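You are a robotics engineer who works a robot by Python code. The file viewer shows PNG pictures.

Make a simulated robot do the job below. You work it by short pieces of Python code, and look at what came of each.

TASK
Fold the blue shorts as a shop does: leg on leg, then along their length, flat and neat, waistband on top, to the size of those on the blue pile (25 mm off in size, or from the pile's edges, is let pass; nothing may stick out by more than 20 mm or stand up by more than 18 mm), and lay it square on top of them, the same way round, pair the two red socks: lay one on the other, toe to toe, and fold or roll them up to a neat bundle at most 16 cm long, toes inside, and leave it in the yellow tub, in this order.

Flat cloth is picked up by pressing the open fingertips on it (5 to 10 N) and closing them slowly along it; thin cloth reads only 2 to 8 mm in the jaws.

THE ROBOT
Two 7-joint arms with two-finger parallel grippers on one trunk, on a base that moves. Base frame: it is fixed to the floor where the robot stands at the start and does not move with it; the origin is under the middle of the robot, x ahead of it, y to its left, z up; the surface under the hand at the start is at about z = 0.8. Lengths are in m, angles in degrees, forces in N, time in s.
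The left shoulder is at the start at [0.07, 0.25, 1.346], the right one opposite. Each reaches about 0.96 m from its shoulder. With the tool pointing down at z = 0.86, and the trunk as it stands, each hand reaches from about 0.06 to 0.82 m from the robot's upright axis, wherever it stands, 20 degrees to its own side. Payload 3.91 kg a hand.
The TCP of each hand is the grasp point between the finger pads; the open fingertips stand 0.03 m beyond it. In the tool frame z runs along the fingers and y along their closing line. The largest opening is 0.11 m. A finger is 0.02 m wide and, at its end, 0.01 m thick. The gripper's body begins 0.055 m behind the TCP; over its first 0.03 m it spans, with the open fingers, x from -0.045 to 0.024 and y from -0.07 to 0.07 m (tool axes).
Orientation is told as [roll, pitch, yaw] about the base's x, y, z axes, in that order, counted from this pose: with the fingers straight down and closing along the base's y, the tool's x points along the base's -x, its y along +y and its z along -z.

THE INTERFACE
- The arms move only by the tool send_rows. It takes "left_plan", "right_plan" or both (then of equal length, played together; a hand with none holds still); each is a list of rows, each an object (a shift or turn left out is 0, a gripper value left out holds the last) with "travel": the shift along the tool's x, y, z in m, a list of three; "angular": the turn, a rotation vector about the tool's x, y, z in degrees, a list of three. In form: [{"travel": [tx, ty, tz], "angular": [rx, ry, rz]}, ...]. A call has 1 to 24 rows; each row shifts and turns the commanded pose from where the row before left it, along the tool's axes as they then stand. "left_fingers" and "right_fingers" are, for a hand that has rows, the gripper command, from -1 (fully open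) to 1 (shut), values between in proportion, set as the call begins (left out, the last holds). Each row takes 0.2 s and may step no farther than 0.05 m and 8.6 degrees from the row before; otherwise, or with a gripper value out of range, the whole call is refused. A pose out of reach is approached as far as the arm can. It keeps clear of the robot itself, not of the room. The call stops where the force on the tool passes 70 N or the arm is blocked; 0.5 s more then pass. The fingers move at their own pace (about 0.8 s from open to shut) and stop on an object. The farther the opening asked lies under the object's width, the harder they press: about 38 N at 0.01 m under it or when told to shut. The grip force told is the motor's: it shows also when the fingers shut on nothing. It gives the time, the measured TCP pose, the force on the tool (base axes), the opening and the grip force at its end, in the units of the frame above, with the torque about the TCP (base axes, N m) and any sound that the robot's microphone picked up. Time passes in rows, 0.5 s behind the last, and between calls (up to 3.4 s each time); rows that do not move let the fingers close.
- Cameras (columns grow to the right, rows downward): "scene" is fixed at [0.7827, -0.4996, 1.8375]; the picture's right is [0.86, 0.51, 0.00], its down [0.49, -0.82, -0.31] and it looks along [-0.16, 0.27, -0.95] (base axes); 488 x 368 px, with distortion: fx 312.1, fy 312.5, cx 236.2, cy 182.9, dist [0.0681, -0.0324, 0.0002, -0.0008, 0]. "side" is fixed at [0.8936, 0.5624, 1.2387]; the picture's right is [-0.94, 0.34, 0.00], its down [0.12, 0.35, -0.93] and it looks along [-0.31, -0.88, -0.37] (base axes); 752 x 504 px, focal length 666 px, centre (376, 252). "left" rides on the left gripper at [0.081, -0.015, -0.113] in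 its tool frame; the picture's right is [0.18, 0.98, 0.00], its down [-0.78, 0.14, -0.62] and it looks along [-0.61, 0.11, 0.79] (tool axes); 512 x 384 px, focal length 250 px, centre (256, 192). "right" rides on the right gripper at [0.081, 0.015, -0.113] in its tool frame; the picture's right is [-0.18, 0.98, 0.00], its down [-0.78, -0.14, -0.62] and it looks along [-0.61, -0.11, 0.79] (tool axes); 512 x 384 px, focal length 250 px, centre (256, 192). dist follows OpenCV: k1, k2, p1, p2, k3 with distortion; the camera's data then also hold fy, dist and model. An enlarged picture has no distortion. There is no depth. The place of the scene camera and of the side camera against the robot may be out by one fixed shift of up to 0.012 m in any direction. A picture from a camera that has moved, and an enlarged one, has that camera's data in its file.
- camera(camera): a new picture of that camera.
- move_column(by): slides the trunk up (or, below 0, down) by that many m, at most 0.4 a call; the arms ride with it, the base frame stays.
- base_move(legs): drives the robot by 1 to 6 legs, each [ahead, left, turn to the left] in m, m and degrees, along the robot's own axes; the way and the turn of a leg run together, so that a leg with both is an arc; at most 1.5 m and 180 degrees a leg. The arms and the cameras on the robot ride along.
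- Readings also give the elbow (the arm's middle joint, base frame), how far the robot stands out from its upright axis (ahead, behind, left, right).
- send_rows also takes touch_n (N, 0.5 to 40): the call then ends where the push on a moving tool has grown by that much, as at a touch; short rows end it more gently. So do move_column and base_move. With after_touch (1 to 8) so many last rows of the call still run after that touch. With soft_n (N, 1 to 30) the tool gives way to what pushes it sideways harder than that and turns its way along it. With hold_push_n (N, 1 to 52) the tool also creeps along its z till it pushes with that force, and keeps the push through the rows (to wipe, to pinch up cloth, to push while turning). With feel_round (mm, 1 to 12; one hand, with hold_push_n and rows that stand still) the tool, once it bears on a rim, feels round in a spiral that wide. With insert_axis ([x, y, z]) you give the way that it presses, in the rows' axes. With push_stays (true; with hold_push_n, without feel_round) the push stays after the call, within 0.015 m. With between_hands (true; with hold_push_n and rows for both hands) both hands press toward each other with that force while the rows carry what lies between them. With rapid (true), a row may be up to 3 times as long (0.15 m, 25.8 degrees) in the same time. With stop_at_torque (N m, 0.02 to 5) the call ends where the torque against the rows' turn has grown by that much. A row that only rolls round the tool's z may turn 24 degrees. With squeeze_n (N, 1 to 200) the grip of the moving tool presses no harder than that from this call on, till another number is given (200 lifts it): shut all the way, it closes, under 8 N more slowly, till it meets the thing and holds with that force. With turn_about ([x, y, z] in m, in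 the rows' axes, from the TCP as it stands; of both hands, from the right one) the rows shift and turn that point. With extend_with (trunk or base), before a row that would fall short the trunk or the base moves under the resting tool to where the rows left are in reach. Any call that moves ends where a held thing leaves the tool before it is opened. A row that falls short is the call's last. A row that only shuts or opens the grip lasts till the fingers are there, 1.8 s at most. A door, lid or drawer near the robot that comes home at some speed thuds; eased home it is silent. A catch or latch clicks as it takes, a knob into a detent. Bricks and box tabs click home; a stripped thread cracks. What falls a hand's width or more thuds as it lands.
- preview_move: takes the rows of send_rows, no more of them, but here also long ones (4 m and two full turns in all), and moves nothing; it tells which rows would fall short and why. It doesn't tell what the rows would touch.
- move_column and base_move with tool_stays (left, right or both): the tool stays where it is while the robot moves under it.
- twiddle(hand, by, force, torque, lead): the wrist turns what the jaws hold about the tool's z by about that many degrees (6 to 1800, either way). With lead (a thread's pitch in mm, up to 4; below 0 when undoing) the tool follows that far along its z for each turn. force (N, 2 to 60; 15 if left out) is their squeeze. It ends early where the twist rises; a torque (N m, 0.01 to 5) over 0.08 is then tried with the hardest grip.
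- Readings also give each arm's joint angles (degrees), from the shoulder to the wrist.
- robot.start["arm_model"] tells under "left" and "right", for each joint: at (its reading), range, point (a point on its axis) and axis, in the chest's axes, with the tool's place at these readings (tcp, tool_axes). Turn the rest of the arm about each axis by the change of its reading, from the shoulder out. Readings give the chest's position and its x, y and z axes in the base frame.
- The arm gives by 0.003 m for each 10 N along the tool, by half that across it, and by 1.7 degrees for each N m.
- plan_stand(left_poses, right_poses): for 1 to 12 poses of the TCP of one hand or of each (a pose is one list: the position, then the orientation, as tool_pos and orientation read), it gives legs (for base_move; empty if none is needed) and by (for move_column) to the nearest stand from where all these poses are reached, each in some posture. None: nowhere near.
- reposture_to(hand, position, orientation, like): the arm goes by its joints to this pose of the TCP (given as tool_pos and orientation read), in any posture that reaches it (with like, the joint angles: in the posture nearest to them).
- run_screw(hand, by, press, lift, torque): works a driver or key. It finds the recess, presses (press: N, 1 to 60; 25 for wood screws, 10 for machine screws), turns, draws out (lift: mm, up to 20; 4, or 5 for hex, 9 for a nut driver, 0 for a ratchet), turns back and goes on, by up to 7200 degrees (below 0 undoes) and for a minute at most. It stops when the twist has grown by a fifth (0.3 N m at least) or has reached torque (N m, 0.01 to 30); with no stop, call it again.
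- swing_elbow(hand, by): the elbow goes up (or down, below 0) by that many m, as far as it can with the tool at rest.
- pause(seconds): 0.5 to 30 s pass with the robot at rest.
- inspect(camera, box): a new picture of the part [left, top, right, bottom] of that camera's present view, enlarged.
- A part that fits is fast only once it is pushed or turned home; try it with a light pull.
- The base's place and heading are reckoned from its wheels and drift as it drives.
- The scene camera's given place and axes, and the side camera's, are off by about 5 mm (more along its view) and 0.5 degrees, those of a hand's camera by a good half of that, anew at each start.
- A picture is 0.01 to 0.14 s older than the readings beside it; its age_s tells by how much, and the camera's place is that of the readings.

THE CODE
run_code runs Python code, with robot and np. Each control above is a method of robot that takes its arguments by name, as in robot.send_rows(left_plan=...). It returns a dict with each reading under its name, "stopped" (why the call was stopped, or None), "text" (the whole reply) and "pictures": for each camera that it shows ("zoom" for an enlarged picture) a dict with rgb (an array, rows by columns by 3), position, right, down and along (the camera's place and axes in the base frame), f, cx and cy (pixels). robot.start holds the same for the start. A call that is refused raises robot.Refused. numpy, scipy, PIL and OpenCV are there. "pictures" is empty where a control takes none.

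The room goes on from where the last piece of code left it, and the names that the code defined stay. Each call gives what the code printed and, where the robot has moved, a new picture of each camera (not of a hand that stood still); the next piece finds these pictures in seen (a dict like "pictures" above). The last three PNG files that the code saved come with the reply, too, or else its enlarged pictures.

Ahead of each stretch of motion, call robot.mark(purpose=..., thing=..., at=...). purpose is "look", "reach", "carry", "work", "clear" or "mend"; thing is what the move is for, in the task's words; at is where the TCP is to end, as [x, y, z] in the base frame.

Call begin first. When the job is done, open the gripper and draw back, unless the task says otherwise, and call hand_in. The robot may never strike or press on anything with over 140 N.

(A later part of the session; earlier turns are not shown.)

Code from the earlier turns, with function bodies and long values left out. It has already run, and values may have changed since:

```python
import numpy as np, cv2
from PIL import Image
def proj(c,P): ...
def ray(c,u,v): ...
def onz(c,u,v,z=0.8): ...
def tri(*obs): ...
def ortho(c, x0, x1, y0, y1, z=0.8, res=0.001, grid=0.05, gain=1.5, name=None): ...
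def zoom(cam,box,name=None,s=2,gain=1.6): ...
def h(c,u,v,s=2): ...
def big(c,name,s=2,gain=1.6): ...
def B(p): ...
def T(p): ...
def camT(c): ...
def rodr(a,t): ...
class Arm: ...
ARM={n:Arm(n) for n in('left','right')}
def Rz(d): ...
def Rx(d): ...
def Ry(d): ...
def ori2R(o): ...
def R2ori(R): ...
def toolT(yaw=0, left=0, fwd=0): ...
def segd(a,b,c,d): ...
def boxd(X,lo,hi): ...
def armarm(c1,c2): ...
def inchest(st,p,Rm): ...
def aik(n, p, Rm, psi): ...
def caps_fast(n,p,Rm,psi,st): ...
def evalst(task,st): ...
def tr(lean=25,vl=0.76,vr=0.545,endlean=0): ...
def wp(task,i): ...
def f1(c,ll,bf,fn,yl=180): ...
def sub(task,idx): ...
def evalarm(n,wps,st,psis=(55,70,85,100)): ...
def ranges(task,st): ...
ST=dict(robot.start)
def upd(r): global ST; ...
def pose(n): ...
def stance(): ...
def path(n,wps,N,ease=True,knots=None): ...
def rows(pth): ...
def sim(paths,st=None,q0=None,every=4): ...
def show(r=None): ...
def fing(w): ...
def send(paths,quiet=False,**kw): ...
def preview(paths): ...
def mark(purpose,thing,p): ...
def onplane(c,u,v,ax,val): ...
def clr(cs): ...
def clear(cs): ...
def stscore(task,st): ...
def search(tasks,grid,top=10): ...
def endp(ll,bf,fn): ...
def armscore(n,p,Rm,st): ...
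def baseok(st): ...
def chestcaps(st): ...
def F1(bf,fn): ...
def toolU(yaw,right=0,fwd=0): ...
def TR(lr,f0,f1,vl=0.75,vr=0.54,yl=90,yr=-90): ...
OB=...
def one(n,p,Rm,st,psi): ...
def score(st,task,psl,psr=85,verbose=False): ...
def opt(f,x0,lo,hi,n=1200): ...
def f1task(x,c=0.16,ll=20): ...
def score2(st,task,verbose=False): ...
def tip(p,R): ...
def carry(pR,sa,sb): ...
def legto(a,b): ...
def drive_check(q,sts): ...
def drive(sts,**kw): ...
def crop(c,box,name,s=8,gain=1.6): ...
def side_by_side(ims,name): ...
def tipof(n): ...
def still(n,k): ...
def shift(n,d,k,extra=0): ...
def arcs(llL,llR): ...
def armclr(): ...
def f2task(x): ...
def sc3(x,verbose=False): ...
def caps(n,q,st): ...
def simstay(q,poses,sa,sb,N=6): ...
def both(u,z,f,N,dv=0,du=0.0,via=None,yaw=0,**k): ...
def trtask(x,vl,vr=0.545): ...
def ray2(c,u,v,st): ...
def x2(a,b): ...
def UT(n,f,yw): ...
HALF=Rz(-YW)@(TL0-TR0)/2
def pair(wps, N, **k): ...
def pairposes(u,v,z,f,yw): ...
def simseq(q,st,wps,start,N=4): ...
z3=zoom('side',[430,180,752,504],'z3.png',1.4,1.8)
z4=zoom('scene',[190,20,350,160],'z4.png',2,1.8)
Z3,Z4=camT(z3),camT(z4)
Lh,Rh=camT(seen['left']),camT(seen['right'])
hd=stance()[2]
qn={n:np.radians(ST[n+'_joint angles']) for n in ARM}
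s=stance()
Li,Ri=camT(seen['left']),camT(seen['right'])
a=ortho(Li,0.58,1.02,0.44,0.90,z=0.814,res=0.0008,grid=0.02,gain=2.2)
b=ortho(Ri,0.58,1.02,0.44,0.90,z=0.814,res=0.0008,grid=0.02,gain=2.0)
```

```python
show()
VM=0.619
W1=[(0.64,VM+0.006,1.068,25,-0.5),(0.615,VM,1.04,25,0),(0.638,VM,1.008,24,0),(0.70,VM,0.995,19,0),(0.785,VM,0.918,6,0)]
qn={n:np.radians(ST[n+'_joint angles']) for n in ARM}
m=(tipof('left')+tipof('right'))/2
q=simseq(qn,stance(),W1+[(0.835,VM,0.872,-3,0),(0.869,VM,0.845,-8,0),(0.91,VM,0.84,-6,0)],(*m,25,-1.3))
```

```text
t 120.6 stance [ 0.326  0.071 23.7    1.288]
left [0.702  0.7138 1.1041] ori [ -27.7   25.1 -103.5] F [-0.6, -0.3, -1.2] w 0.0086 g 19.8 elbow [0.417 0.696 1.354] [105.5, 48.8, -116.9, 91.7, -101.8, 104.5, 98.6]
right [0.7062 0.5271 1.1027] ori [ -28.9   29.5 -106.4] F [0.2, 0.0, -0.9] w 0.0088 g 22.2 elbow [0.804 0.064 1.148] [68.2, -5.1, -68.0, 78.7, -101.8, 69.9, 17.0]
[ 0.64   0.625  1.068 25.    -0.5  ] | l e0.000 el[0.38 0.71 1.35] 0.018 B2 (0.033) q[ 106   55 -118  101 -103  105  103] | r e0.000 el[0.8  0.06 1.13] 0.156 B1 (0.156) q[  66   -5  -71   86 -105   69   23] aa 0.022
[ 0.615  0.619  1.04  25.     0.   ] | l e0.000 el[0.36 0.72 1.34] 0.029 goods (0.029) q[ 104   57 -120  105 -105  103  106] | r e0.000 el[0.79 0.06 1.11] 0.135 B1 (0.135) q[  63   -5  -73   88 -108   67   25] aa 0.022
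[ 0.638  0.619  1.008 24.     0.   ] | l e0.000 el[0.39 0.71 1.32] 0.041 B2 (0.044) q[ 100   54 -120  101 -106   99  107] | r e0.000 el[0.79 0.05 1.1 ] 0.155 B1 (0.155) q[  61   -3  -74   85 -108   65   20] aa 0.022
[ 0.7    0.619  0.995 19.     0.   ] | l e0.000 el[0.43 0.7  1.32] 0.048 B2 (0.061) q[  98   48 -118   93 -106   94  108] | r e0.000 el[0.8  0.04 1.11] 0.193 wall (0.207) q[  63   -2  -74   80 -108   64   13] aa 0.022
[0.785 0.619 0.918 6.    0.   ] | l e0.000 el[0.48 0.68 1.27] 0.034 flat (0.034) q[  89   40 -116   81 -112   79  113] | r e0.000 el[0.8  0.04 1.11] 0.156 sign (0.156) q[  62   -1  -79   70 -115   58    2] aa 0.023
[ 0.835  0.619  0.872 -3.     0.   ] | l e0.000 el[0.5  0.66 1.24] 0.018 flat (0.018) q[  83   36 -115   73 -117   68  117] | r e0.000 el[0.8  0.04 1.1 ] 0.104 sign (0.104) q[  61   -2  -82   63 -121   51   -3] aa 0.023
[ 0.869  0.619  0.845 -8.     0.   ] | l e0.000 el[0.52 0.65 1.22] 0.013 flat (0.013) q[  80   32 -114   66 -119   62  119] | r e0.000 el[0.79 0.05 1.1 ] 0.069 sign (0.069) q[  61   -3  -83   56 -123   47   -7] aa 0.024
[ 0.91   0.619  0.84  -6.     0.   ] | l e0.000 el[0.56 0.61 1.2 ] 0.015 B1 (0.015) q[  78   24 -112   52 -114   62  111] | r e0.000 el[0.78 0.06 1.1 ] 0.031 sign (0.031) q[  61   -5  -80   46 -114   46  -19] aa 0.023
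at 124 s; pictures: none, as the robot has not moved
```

```python
print(stance(), tipof('left'), tipof('right'))
print(HALF)
print({k:(v if k!='pictures' and k!='text' else None) for k,v in ST.items()})
```

```text
(np.float64(0.3256217296073449), np.float64(0.0712638001198445), np.float64(23.700000000000003), np.float64(1.2882)) [0.6911 0.728  1.08  ] [0.6959 0.5436 1.0798]
[-0.0043  0.0924 -0.0003]
{'stopped': None, 'text': None, 'time': 120.6, 'left_tool_pos': [0.8133, 0.5839, 1.1041], 'left_orientation': [-27.7, 25.1, -113.3], 'left_contact_force': [-0.6, -0.3, -1.2], 'left_ft_torque': [-0.1, -0.06, -0.01], 'left_grip_width': 0.0086, 'left_gripper_force': 19.8, 'left_joint angles': [105.5, 48.8, -116.9, 91.7, -101.8, 104.5, 98.6], 'left_elbow': [0.5289, 0.615, 1.3539], 'right_tool_pos': [0.7856, 0.3992, 1.1027], 'right_orientation': [-28.9, 29.5, -116.2], 'right_contact_force': [0.2, 0.0, -0.9], 'right_ft_torque': [0.03, 0.04, 0.08], 'right_grip_width': 0.0088, 'right_gripper_force': 22.2, 'right_joint angles': [68.2, -5.1, -68.0, 78.7, -101.8, 69.9, 17.0], 'right_elbow': [0.8029, -0.0741, 1.1478], 'trunk travel left (down, up)': [-0.724, 0.216], 'robot x, y, heading': [0.3285, 0.012, 13.9], 'stands out': [0.7, 0.29, 0.62, 0.31], 'chest position': [0.333, 0.0148, 1.2882], 'chest axes': [[0.9713, 0.2377, -0.0046], [-0.2378, 0.9713, -0.0021], [0.0039, 0.0031, 1.0]], 'pictures': None, 'arm_model': {'left': {'at': [76.89, 19.26, -87.65, 104.65, -102.2, 91.34, -95.1], 'range': [[-66.0, 170.0], [-23.0, 147.0], [-147.0, 147.0], [2.0, 144.0], [-164.0, 164.0], [-115.0, 115.0], [-172.0, 172.0]], 'point': [[0.0655, 0.1764, 0.0003], [0.0655, 0.252, 0.0002], [0.1759, 0.2915, -0.0252], [0.4402, 0.3649, -0.0851], [0.4699, 0.2486, -0.0867], [0.4918, -0.002, -0.0811], [0.4917, -0.002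, -0.1361]], 'axis': [[0.0, -1.0, 0.0015], [0.2236, 0.0014, 0.9747], [-0.9202, -0.3295, 0.2116], [-0.2102, -0.0402, -0.9768], [-0.087, 0.996, -0.0223], [0.9962, 0.0869, -0.0017], [0.0018, -0.001, 1.0]], 'slides': [False, False, False, False, False, False, False], 'tcp': [0.4915, -0.0018, -0.2711], 'tool_axes': [[-1.0, 0.002, 0.0018], [0.002, 1.0, 0.001], [-0.0018, 0.001, -1.0]]}, 'right': {'at': [28.99, 73.35, -26.93, 127.17, -99.8, 101.5, -136.03], 'range': [[-66.0, 170.0], [-23.0, 147.0], [-147.0, 147.0], [2.0, 144.0], [-164.0, 164.0], [-115.0, 115.0], [-172.0, 172.0]], 'point': [[0.0655, -0.1724, 0.0008], [0.0655, -0.248, 0.0009], [0.0823, -0.3631, -0.0289], [0.1412, -0.6288, -0.0975], [0.2388, -0.5617, -0.0777], [0.416, -0.39, -0.0288], [0.4159, -0.3903, -0.0838]], 'axis': [[0.0, -1.0, 0.0015], [-0.8731, -0.0007, -0.4875], [0.1397, -0.9584, -0.2488], [-0.021, -0.2541, 0.967], [0.7044, 0.6826, 0.1946], [-0.6955, 0.7185, -0.0024], [-0.0018, -0.0051, -1.0]], 'slides': [False, False, False, False, False, False, False], 'tcp': [0.4157, -0.3909, -0.2188], 'tool_axes': [[-1.0, -0.0017, 0.0018], [-0.0017, 1.0, -0.0051], [-0.0018, -0.0051, -1.0]]}}, "left joints allow a turn about the tool's z of": [270.0, -70.0], "right joints allow a turn about the tool's z of": [160.0, -190.0], 'left_mean force': [0.89, -0.74, 6.86], 'right_mean force': [2.02, -0.24, 5.73]}
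at 124 s; pictures: none, as the robot has not moved
```

```python
a=robot.camera(camera='side')['pictures']['side']; big(a,'a.png',2,1.4)
z=zoom('scene',[260,0,440,135],'b.png',2,1.5)
l=robot.camera(camera='left')['pictures']['left']; r=robot.camera(camera='right')['pictures']['right']
Image.fromarray(np.hstack([l['rgb'],r['rgb']])).resize((2048,768)).save('c.png')
```

```text
at 125 s; pictures: a.png, b.png
```

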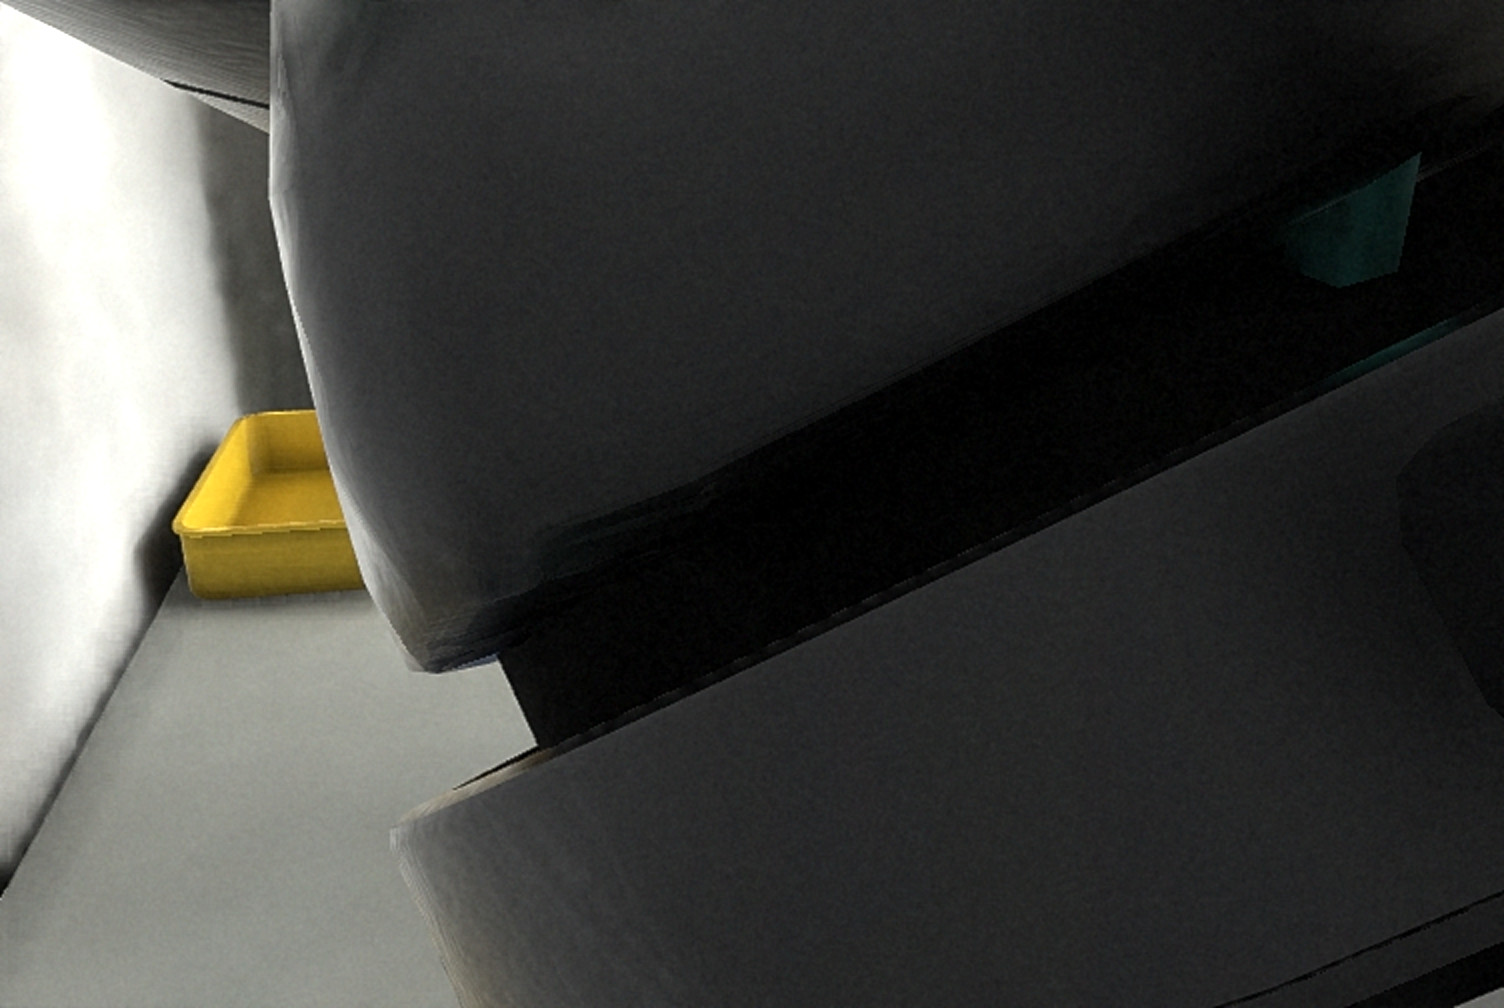

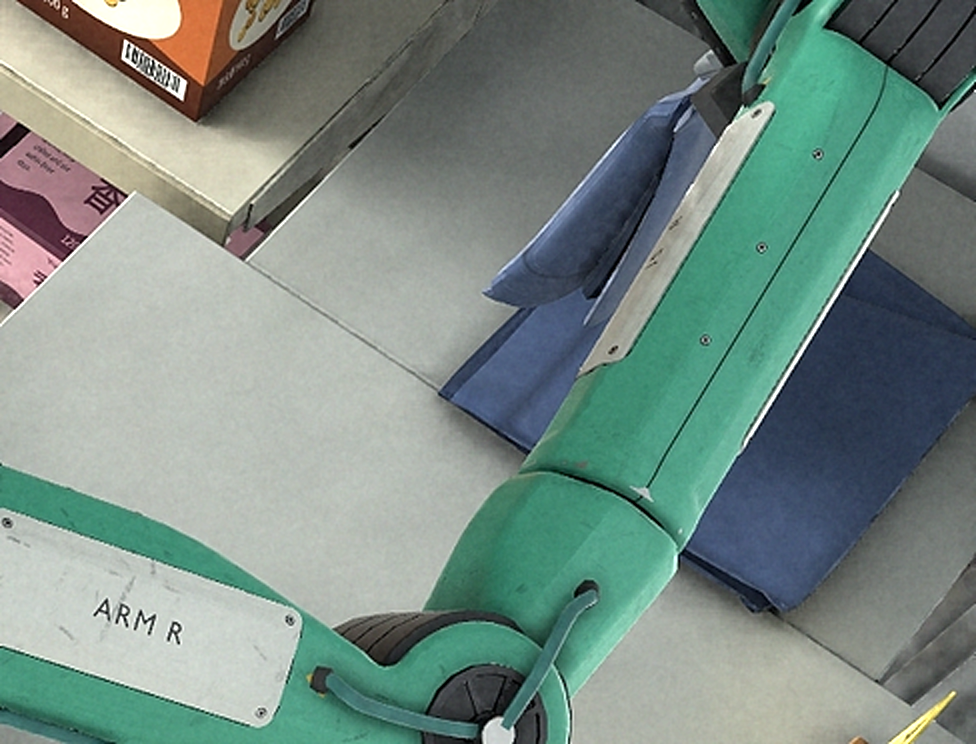

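```python
side_by_side
big(l,'a.png',2,1.5); big(r,'b.png',2,1.5)
VM=0.619
W1=[(0.64,VM+0.006,1.068,25,-0.5),(0.615,VM,1.04,25,0),(0.638,VM,1.008,24,0),(0.70,VM,0.995,19,0),(0.785,VM,0.918,6,0)]
P=pair(W1,22); sim(P); preview(P)
```

```text
 0 | l e0.000 el[0.42 0.7  1.35] shelf 0.01 q[ 105   48 -117   91 -102  104   98] | r e0.000 el[0.8  0.07 1.15] shelf 0.19 q[  68   -5  -68   78 -101   70   16] aa 0.02
 4 | l e0.000 el[0.38 0.71 1.35] shelf 0.02 q[ 106   54 -118  100 -103  105  102] | r e0.000 el[0.8  0.07 1.14] shelf 0.16 q[  66   -5  -70   85 -105   69   22] aa 0.02
 8 | l e0.000 el[0.36 0.72 1.33] shelf 0.03 q[ 103   57 -120  104 -105  102  107] | r e0.000 el[0.79 0.06 1.11] shelf 0.14 q[  62   -4  -74   87 -109   66   24] aa 0.02
12 | l e0.000 el[0.41 0.71 1.32] shelf 0.04 q[  99   51 -119   97 -106   97  108] | r e0.000 el[0.8  0.05 1.11] shelf 0.18 q[  62   -2  -74   82 -108   65   16] aa 0.02
16 | l e0.000 el[0.44 0.7  1.31] shelf 0.06 q[  96   45 -117   89 -107   90  109] | r e0.000 el[0.81 0.04 1.12] shelf 0.19 q[  64   -1  -75   77 -109   63    9] aa 0.02
20 | l e0.000 el[0.47 0.68 1.28] shelf 0.04 q[  90   41 -116   82 -111   82  112] | r e0.000 el[0.8  0.04 1.11] shelf 0.17 q[  63   -1  -78   72 -113   59    3] aa 0.02
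22 | l e0.000 el[0.48 0.68 1.27] shelf 0.03 q[  89   40 -116   81 -112   79  113] | r e0.000 el[0.8  0.04 1.11] shelf 0.16 q[  62   -1  -79   70 -115   58    2] aa 0.02
left_plan max step 0.017 m 1.8 deg
right_plan max step 0.017 m 1.8 deg
every row is in reach
at 125 s; pictures: scene, side, a.png, b.png
```

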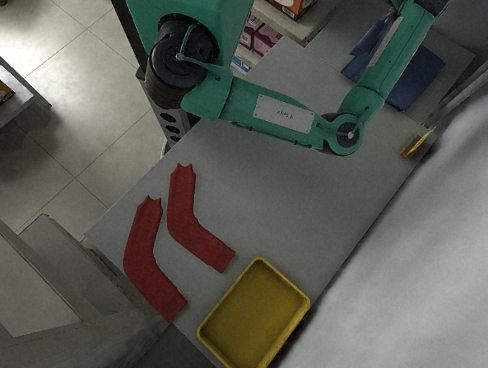

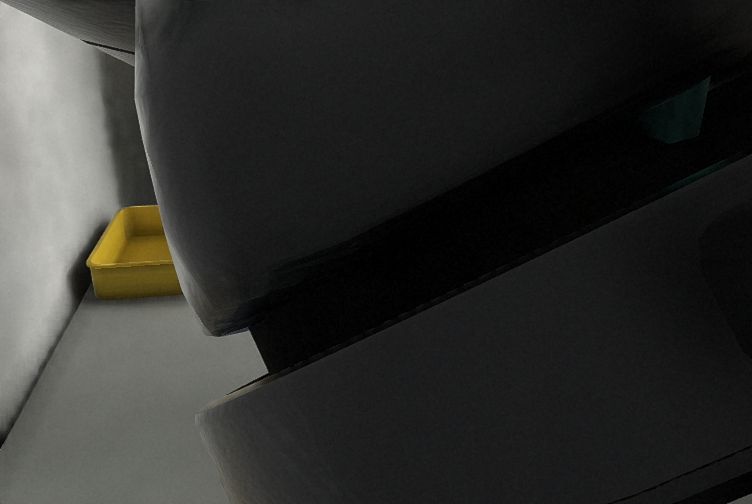

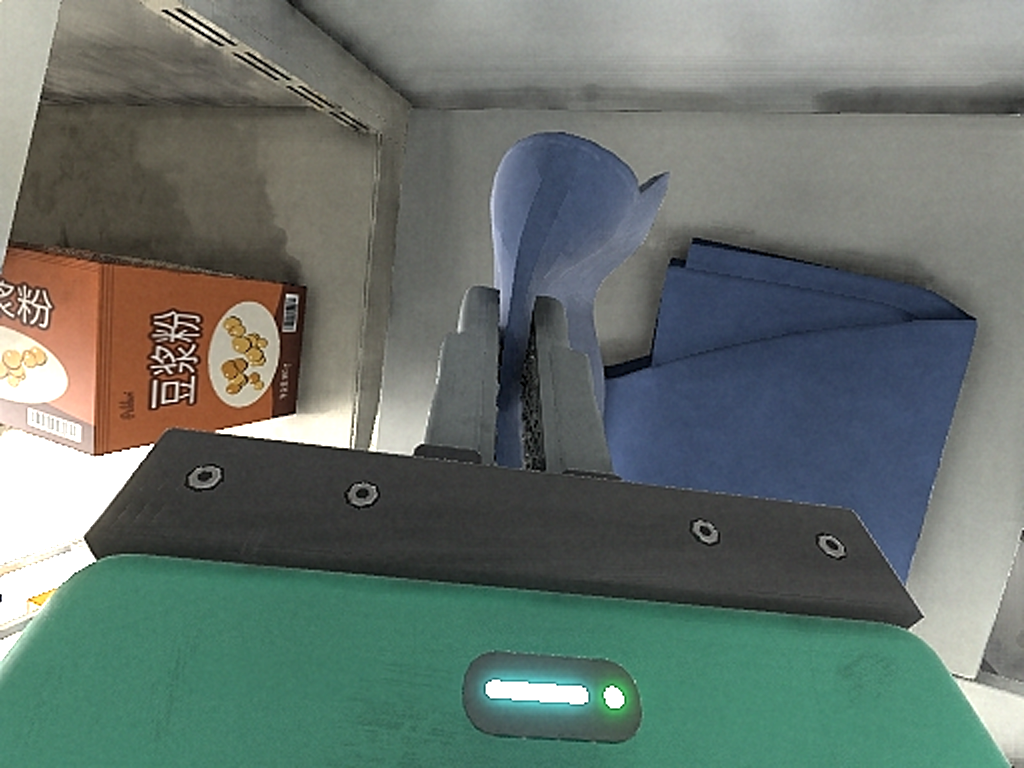

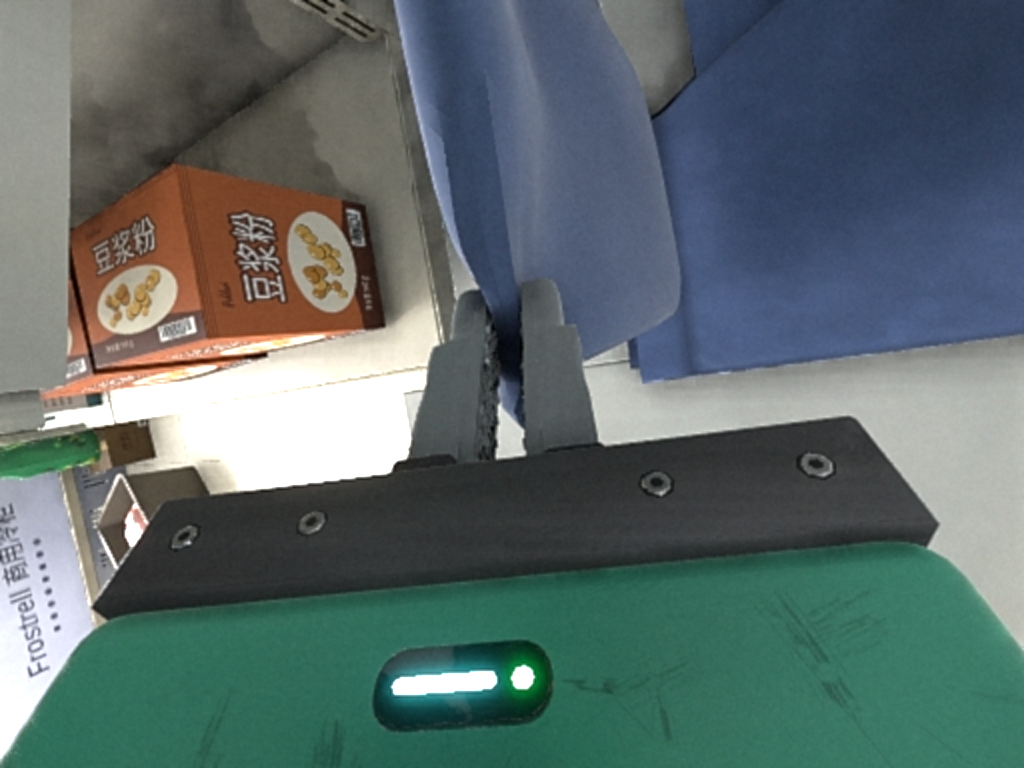

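```python
mark('carry','blue shorts',[0.785,VM,0.945])
r=send(pair(W1,22))
print(tipof('left'),tipof('right')); armclr()
l=robot.camera(camera='left')['pictures']['left']; r=robot.camera(camera='right')['pictures']['right']
big(l,'a.png',2,1.5); big(r,'b.png',2,1.5)
z=zoom('scene',[300,0,460,120],'c.png',2,1.5)
```

```text
t 130.3 stance [ 0.326  0.071 23.6    1.287]
left [0.784  0.6973 0.944 ] ori [ -7.   27.8 -93.1] F [-0.2, -0.4, -0.9] w 0.0086 g 18.9 elbow [0.472 0.677 1.275] [89.2, 41.2, -115.5, 81.5, -112.3, 79.5, 113.0]
right [0.7919 0.5105 0.9431] ori [ -7.4  32.9 -93.9] F [-0.1, 0.0, -0.6] w 0.0088 g 21.8 elbow [0.802 0.032 1.109] [63.0, -1.0, -79.2, 70.5, -114.6, 57.3, 2.7]
[0.7811 0.7114 0.9177] [0.7891 0.5269 0.9181]
left (np.float64(0.034250218007630714), 'flat')
right (np.float64(0.160888207378779), 'sign')
at 130 s; pictures: scene, right, left, side, a.png, b.png, c.png
```

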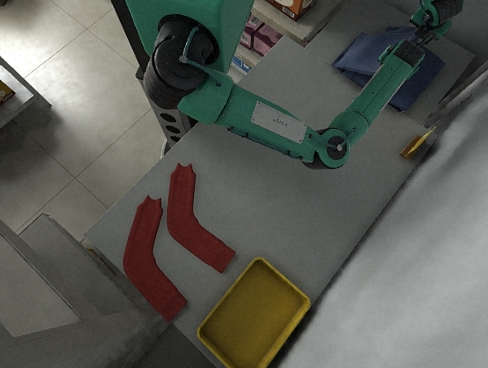

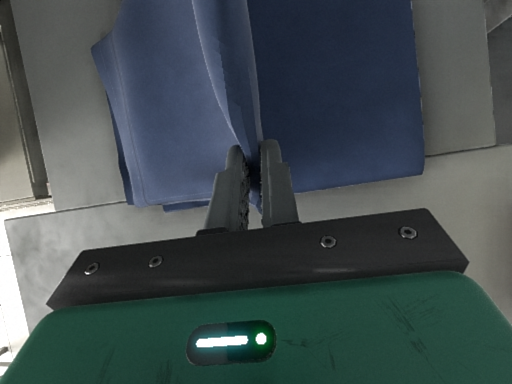

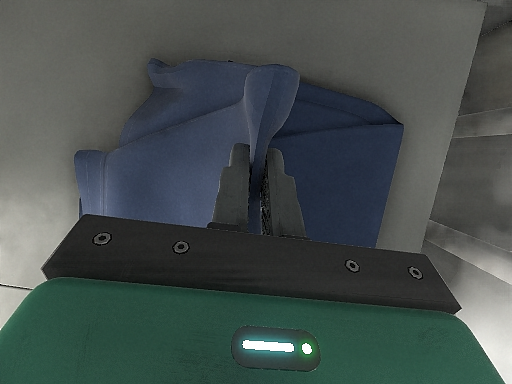

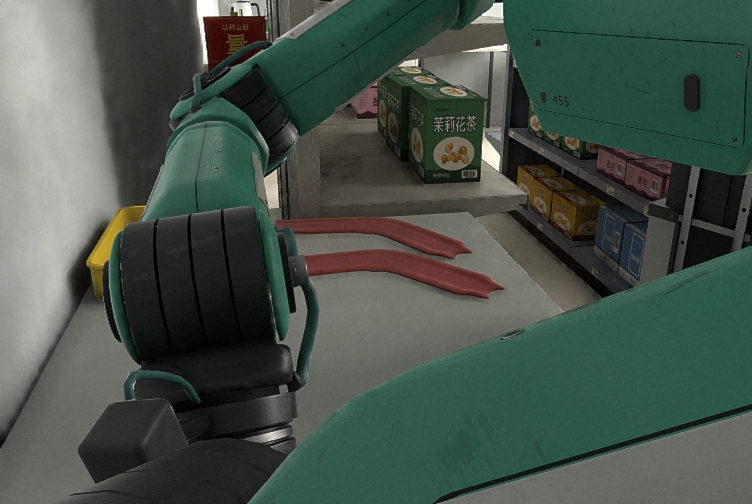

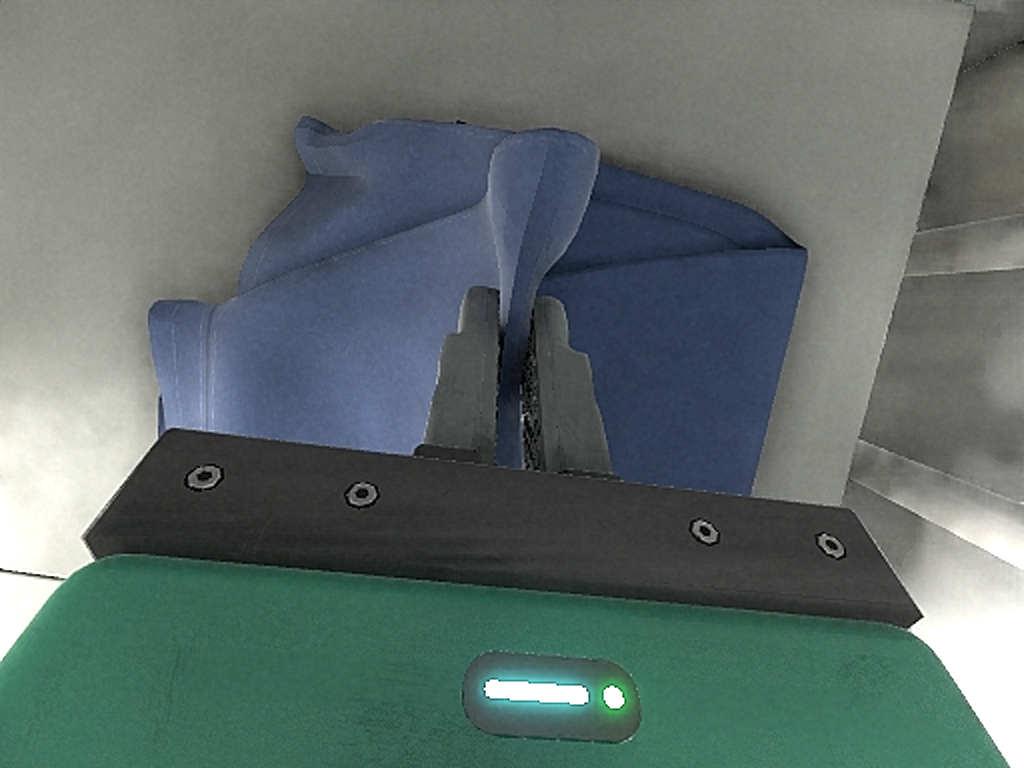

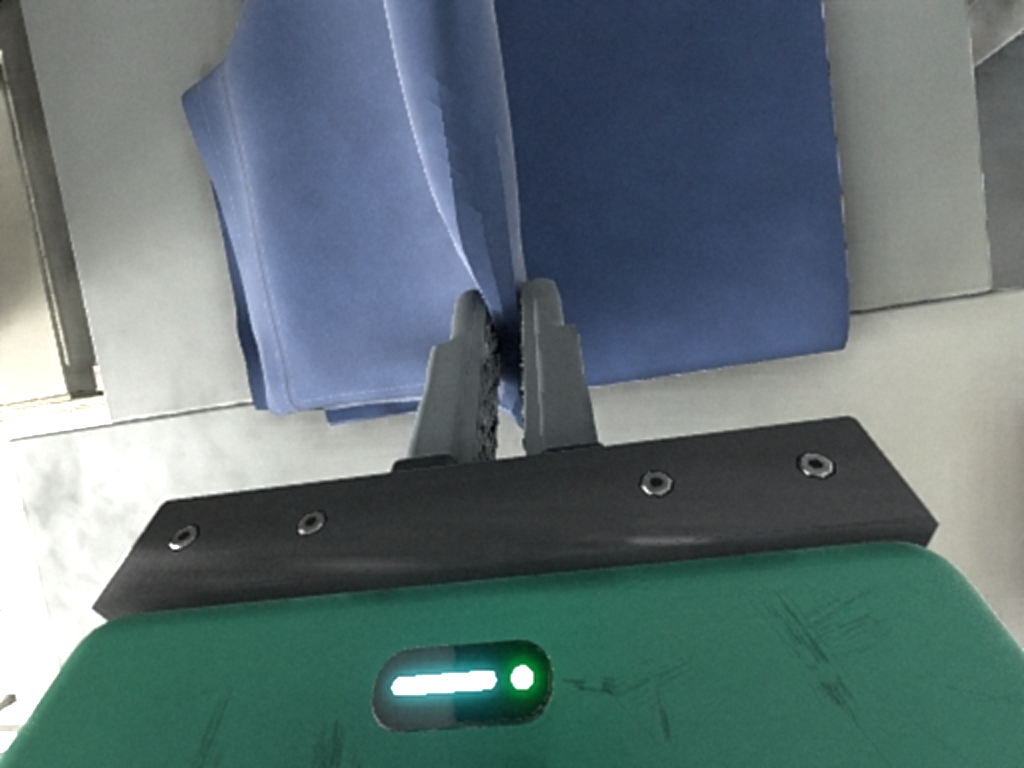

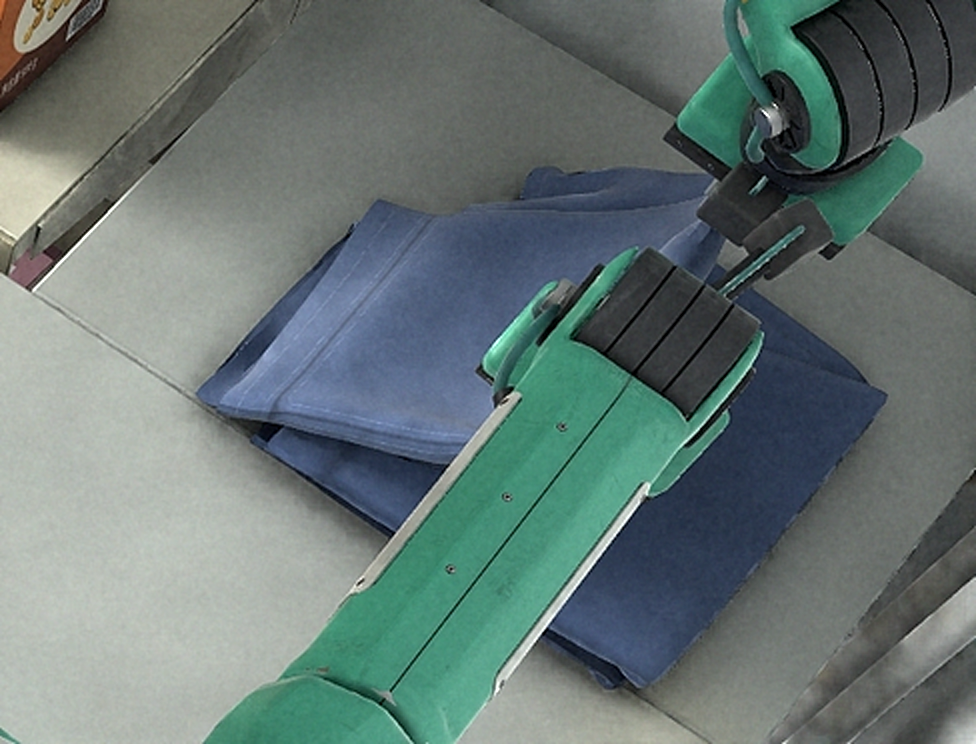

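```python
o1=ortho(camT(l),0.55,1.0,0.44,0.86,0.82,0.0007,0.05,1.6)
o2=ortho(camT(r),0.55,1.0,0.44,0.86,0.82,0.0007,0.05,1.6)
o3=ortho(camT(z),0.55,1.0,0.44,0.86,0.82,0.0007,0.05,1.6)
side_by_side([o1,o2],'a.png'); Image.fromarray(o3).save('b.png')
for nm,c,pts in [('L',l,[(150,303),(305,118),(807,250),(755,490),(160,398),(460,122),(240,290)]),('R',r,[(183,97),(255,408),(280,413),(330,423),(845,348),(823,5),(212,185)]),('S',z,[(197,393),(378,200),(540,168),(886,397),(643,687),(250,440),(215,408)])]:
    for p in pts:
        print(nm,p,np.round(onz(camT(c),p[0]/2,p[1]/2,0.818),3),np.round(onz(camT(c),p[0]/2,p[1]/2,0.803),3))
```

```text
L (150, 303) [0.588 0.683 0.818] [0.577 0.681 0.803]
L (305, 118) [0.661 0.787 0.818] [0.654 0.791 0.803]
L (807, 250) [0.92  0.764 0.818] [0.927 0.767 0.803]
L (755, 490) [0.924 0.636 0.818] [0.932 0.631 0.803]
L (160, 398) [0.596 0.633 0.818] [0.585 0.628 0.803]
L (460, 122) [0.738 0.797 0.818] [0.735 0.801 0.803]
L (240, 290) [0.635 0.698 0.818] [0.627 0.697 0.803]
R (183, 97) [0.596 0.686 0.818] [0.583 0.696 0.803]
R (255, 408) [0.604 0.502 0.818] [0.592 0.501 0.803]
R (280, 413) [0.621 0.497 0.818] [0.609 0.496 0.803]
R (330, 423) [0.652 0.487 0.818] [0.643 0.486 0.803]
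R (845, 348) [0.923 0.492 0.818] [0.929 0.491 0.803]
R (823, 5) [0.928 0.644 0.818] [0.934 0.651 0.803]
R (212, 185) [0.604 0.634 0.818] [0.592 0.641 0.803]
S (197, 393) [0.604 0.504 0.818] [0.6   0.517 0.803]
S (378, 200) [0.606 0.705 0.818] [0.602 0.72  0.803]
S (540, 168) [0.672 0.796 0.818] [0.669 0.813 0.803]
S (886, 397) [0.933 0.782 0.818] [0.934 0.799 0.803]
S (643, 687) [0.926 0.504 0.818] [0.927 0.517 0.803]
S (250, 440) [0.649 0.497 0.818] [0.646 0.509 0.803]
S (215, 408) [0.619 0.502 0.818] [0.615 0.515 0.803]
at 130 s; pictures: a.png, b.png
```

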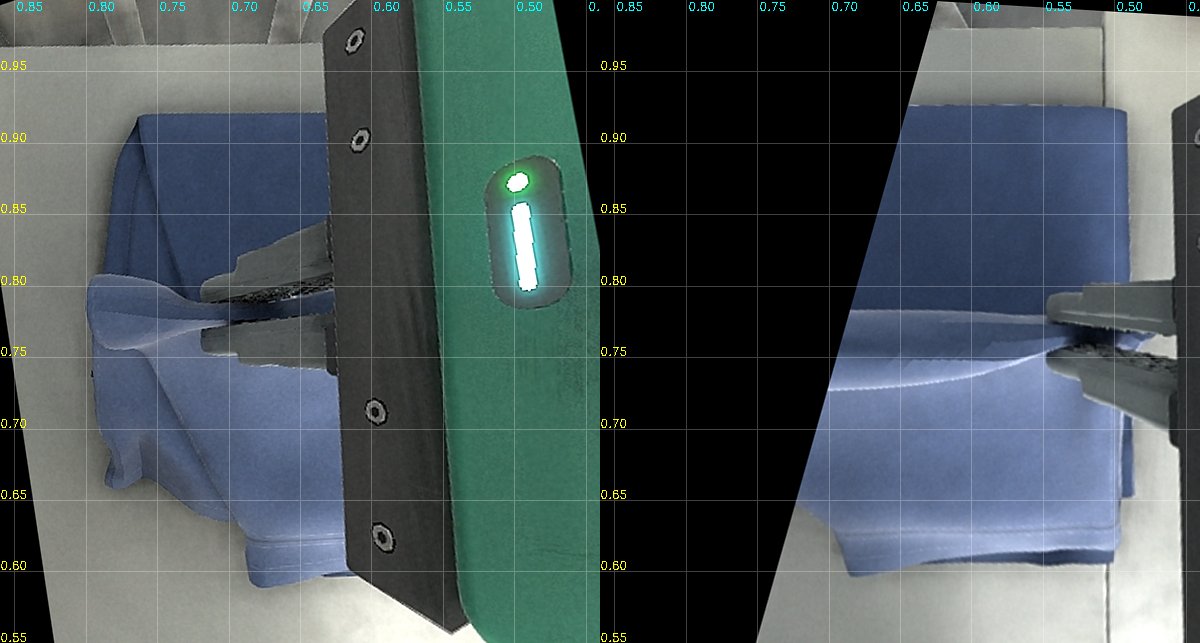

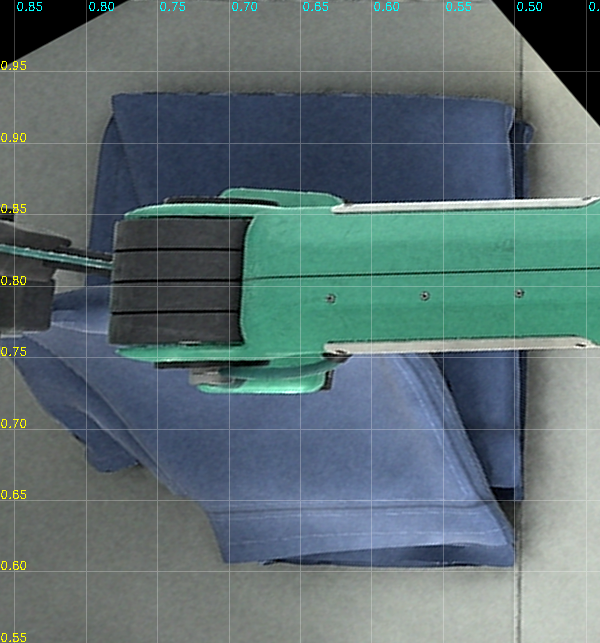

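```python
mark('carry','blue shorts',[0.872,0.615,0.87])
r=upd(robot.swing_elbow(hand='left',by=0.04)); show(r); armclr()
VM=0.614
W2=[(0.835,VM+0.001,0.872,-3,0),(0.870,VM,0.845,-8,0)]
P=pair(W2,12); q=sim(P); preview(P)
for n in ARM: print(n,clr(caps(n,q[n],stance())))
```

```text
t 131.3 stance [ 0.326  0.071 23.6    1.288]
left [0.7838 0.6975 0.944 ] ori [ -7.   27.8 -93.1] F [-0.1, 0.0, -1.1] w 0.0086 g 19.7 elbow [0.493 0.665 1.316] [97.1, 37.3, -129.7, 81.5, -104.4, 71.9, 115.6]
right [0.7917 0.5108 0.9432] ori [ -7.3  32.9 -94. ] F [-0.2, 0.1, -0.6] w 0.0088 g 21.3 elbow [0.802 0.033 1.11 ] [62.9, -1.1, -79.2, 70.4, -114.7, 57.2, 2.7]
left (np.float64(0.053801760818679614), 'B2')
right (np.float64(0.16156782000529554), 'sign')
 0 | l e0.000 el[0.5  0.67 1.31] shelf 0.06 q[  96   37 -130   80 -104   72  115] | r e0.000 el[0.8  0.04 1.11] shelf 0.16 q[  63   -1  -79   70 -114   57    2] aa 0.02
 4 | l e0.000 el[0.51 0.66 1.3 ] shelf 0.05 q[  93   35 -129   77 -106   67  118] | r e0.000 el[0.8  0.04 1.11] shelf 0.13 q[  62   -1  -81   67 -117   54    0] aa 0.02
 8 | l e0.000 el[0.52 0.65 1.27] shelf 0.04 q[  89   32 -128   72 -110   61  121] | r e0.000 el[0.8  0.04 1.1 ] shelf 0.10 q[  62   -1  -83   62 -121   50   -3] aa 0.02
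12 | l e0.000 el[0.54 0.64 1.25] shelf 0.04 q[  86   29 -127   66 -111   57  123] | r e0.000 el[0.79 0.04 1.1 ] shelf 0.07 q[  61   -2  -84   57 -123   47   -6] aa 0.02
left_plan max step 0.011 m 1.5 deg
right_plan max step 0.011 m 1.5 deg
every row is in reach
left (np.float64(0.039995384659787706), 'flat')
right (np.float64(0.06845188520381901), 'sign')
at 131 s; pictures: scene, side
```

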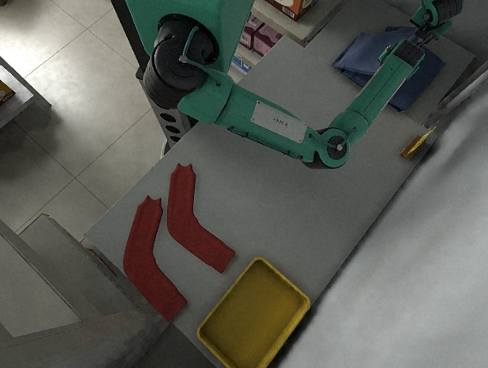

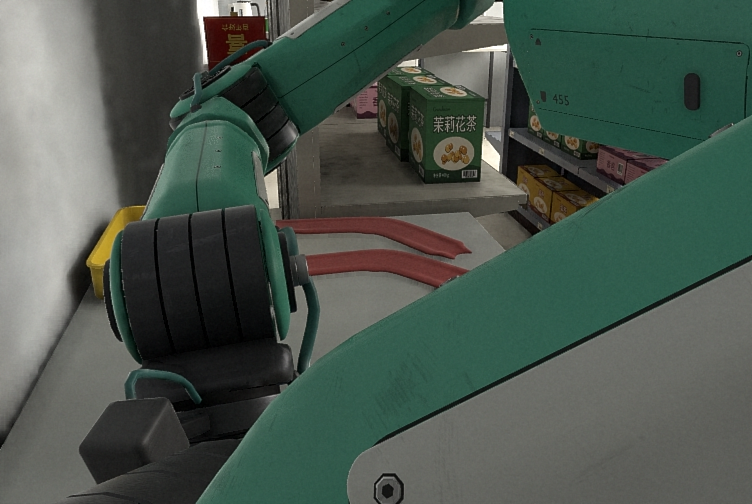

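```python
r=send(pair(W2,12))
print(tipof('left'),tipof('right')); armclr()
def look3(zb=0.82,box=[300,0,460,120],rng=(0.55,1.0,0.44,0.86)):
    global l,r,z
    l=robot.camera(camera='left')['pictures']['left']; r=robot.camera(camera='right')['pictures']['right']
    z=zoom('scene',box,'c.png',2,1.5)
    o=[ortho(camT(c),*rng,zb,0.0007,0.05,1.6) for c in (l,r,z)]
    side_by_side(o[:2],'a.png'); Image.fromarray(o[2]).save('b.png')
look3()
```

```text
t 134.2 stance [ 0.325  0.069 23.7    1.287]
left [0.8609 0.6913 0.8729] ori [  9.   27.7 -85.9] F [-2.8, 0.8, 3.6] w 0.0088 g 20.1 elbow [0.529 0.638 1.248] [85.3, 31.0, -123.3, 67.7, -113.8, 58.7, 122.2]
right [0.8701 0.5048 0.8726] ori [  9.5  32.8 -84.8] F [-2.3, 1.4, 3.8] w 0.009 g 23.6 elbow [0.794 0.037 1.1  ] [61.6, -2.0, -84.0, 58.4, -123.1, 47.2, -5.4]
[0.8646 0.7054 0.8467] [0.8736 0.5212 0.8477]
left (np.float64(0.031577937245512444), 'flat')
right (np.float64(0.07510011879271428), 'sign')
at 134 s; pictures: scene, right, left, side, c.png, a.png, b.png
```

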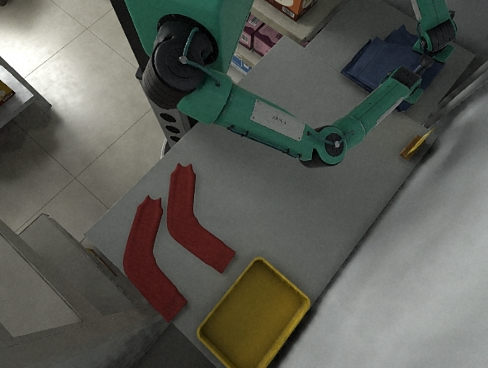

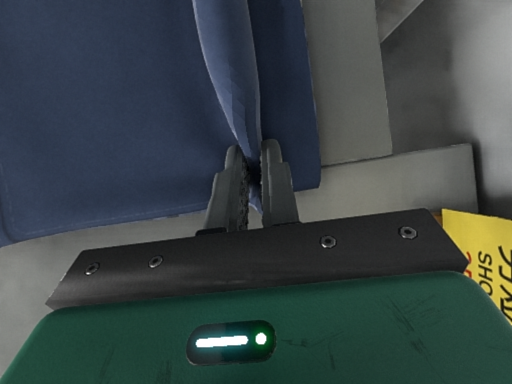

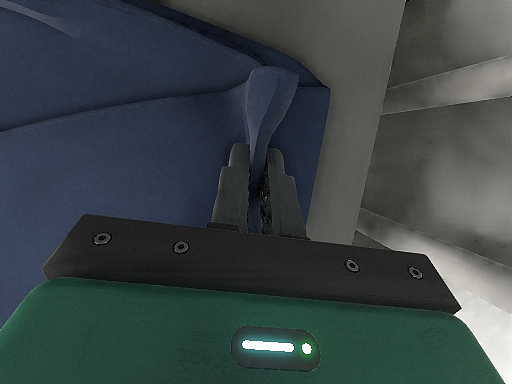

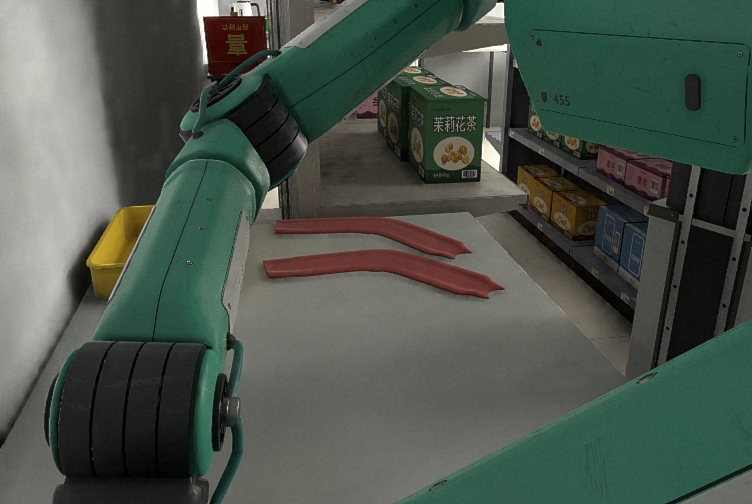

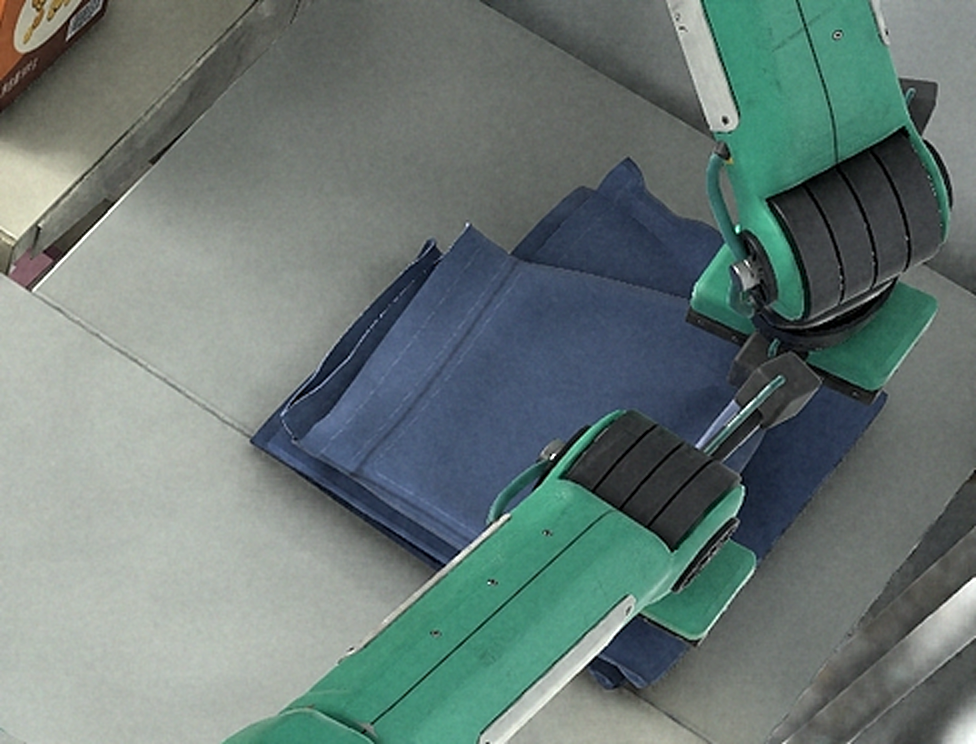

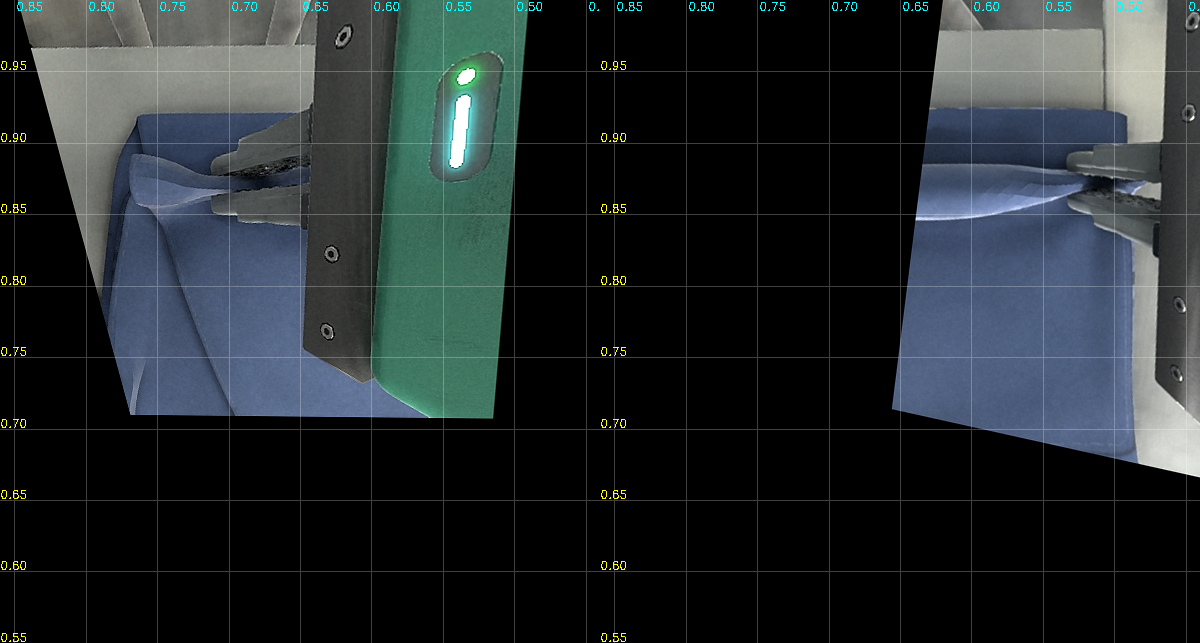

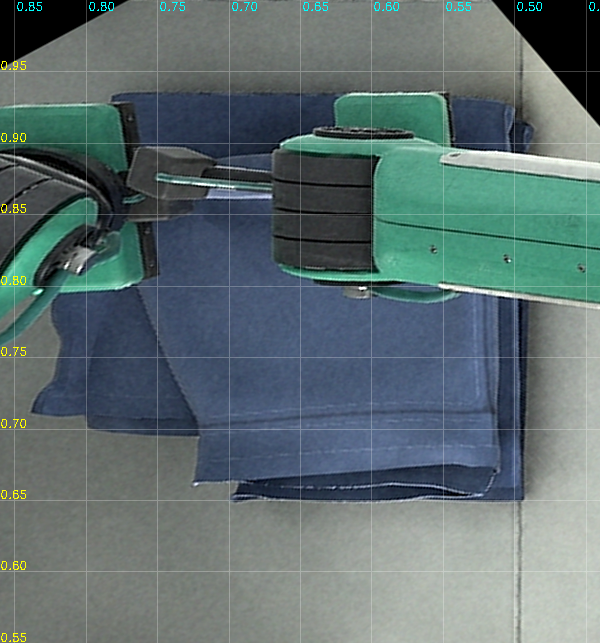

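```python
def simc(P,every=3):
    st=stance(); q={n:np.radians(ST[n+'_joint angles']) for n in ARM}
    N=len(next(iter(P.values())))
    for i in range(N):
        o='%2d'%i; cs={}
        for n in ARM:
            e=0
            if n in P: q[n],e=ARM[n].ik(*inchest(st,*P[n][i]),q[n])
            cs[n]=caps(n,q[n],st); c=clr(cs[n])
            o+=' | %s e%.3f el%s %.3f %s q%s'%(n[0],e,np.round(cs[n][0][1],2),c[0],c[1],np.round(np.degrees(q[n])).astype(int))
        if i%every==0 or i==N-1: print(o,'aa %.3f'%armarm(cs['left'],cs['right']))
    return q
W3=[(0.883,VM,0.853,-10,0),(0.915,VM,0.853,-14,0)]
P=pair(W3,10); q=simc(P); preview(P)
print(OB)
zoom('right',[150,60,350,260],'a.png',1,1.8); zoom('left',[170,30,370,230],'b.png',1,1.8)
```

```text
0 | l e0.000 el[0.53 0.64 1.24] 0.032 flat q[  85   30 -123   66 -113   58  121] | r e0.000 el[0.79 0.04 1.1 ] 0.070 sign q[  61   -2  -84   58 -122   47   -6] aa 0.023
 3 | l e0.000 el[0.53 0.64 1.24] 0.033 flat q[  85   30 -123   65 -114   58  122] | r e0.000 el[0.79 0.04 1.1 ] 0.067 sign q[  62   -2  -84   57 -123   47   -7] aa 0.024
 6 | l e0.000 el[0.54 0.63 1.24] 0.035 flat q[  84   28 -122   63 -114   56  122] | r e0.000 el[0.8  0.05 1.11] 0.058 sign q[  63   -2  -84   55 -124   46   -8] aa 0.024
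 9 | l e0.000 el[0.55 0.62 1.24] 0.034 B1 q[  83   27 -121   60 -114   54  122] | r e0.000 el[0.8  0.05 1.11] 0.050 sign q[  63   -3  -84   53 -124   45   -9] aa 0.024
10 | l e0.000 el[0.55 0.62 1.23] 0.034 B1 q[  83   27 -121   60 -114   54  122] | r e0.000 el[0.8  0.05 1.11] 0.049 sign q[  63   -3  -85   52 -124   44  -10] aa 0.024
left_plan max step 0.006 m 0.8 deg
right_plan max step 0.006 m 0.8 deg
every row is in reach
{'B0': ([-1, 0.525, 0], [0.45, 1, 0.825]), 'box': ([-1, 0.57, 0.8], [0.375, 1, 1.01]), 'B1': ([-1, 0.525, 1.1], [0.455, 1, 1.158]), 'flat': ([-1, 0.56, 1.1], [0.4, 1, 1.185]), 'goods': ([-1, 0.565, 0.8], [0.24, 1, 2]), 'B2': ([-1, 0.525, 1.44], [0.455, 1, 2]), 'Rshelf': ([0.23, -1.5, 0], [0.78, -0.585, 2]), 'wall': ([1.07, -2, 0], [2, 0.5, 2]), 'wall2': ([1.04, 0.5, 0], [2, 2, 2]), 'sign': ([0.995, 0.345, 0.8], [1.06, 0.47, 0.885])}
at 134 s; pictures: scene, side, a.png, b.png
```

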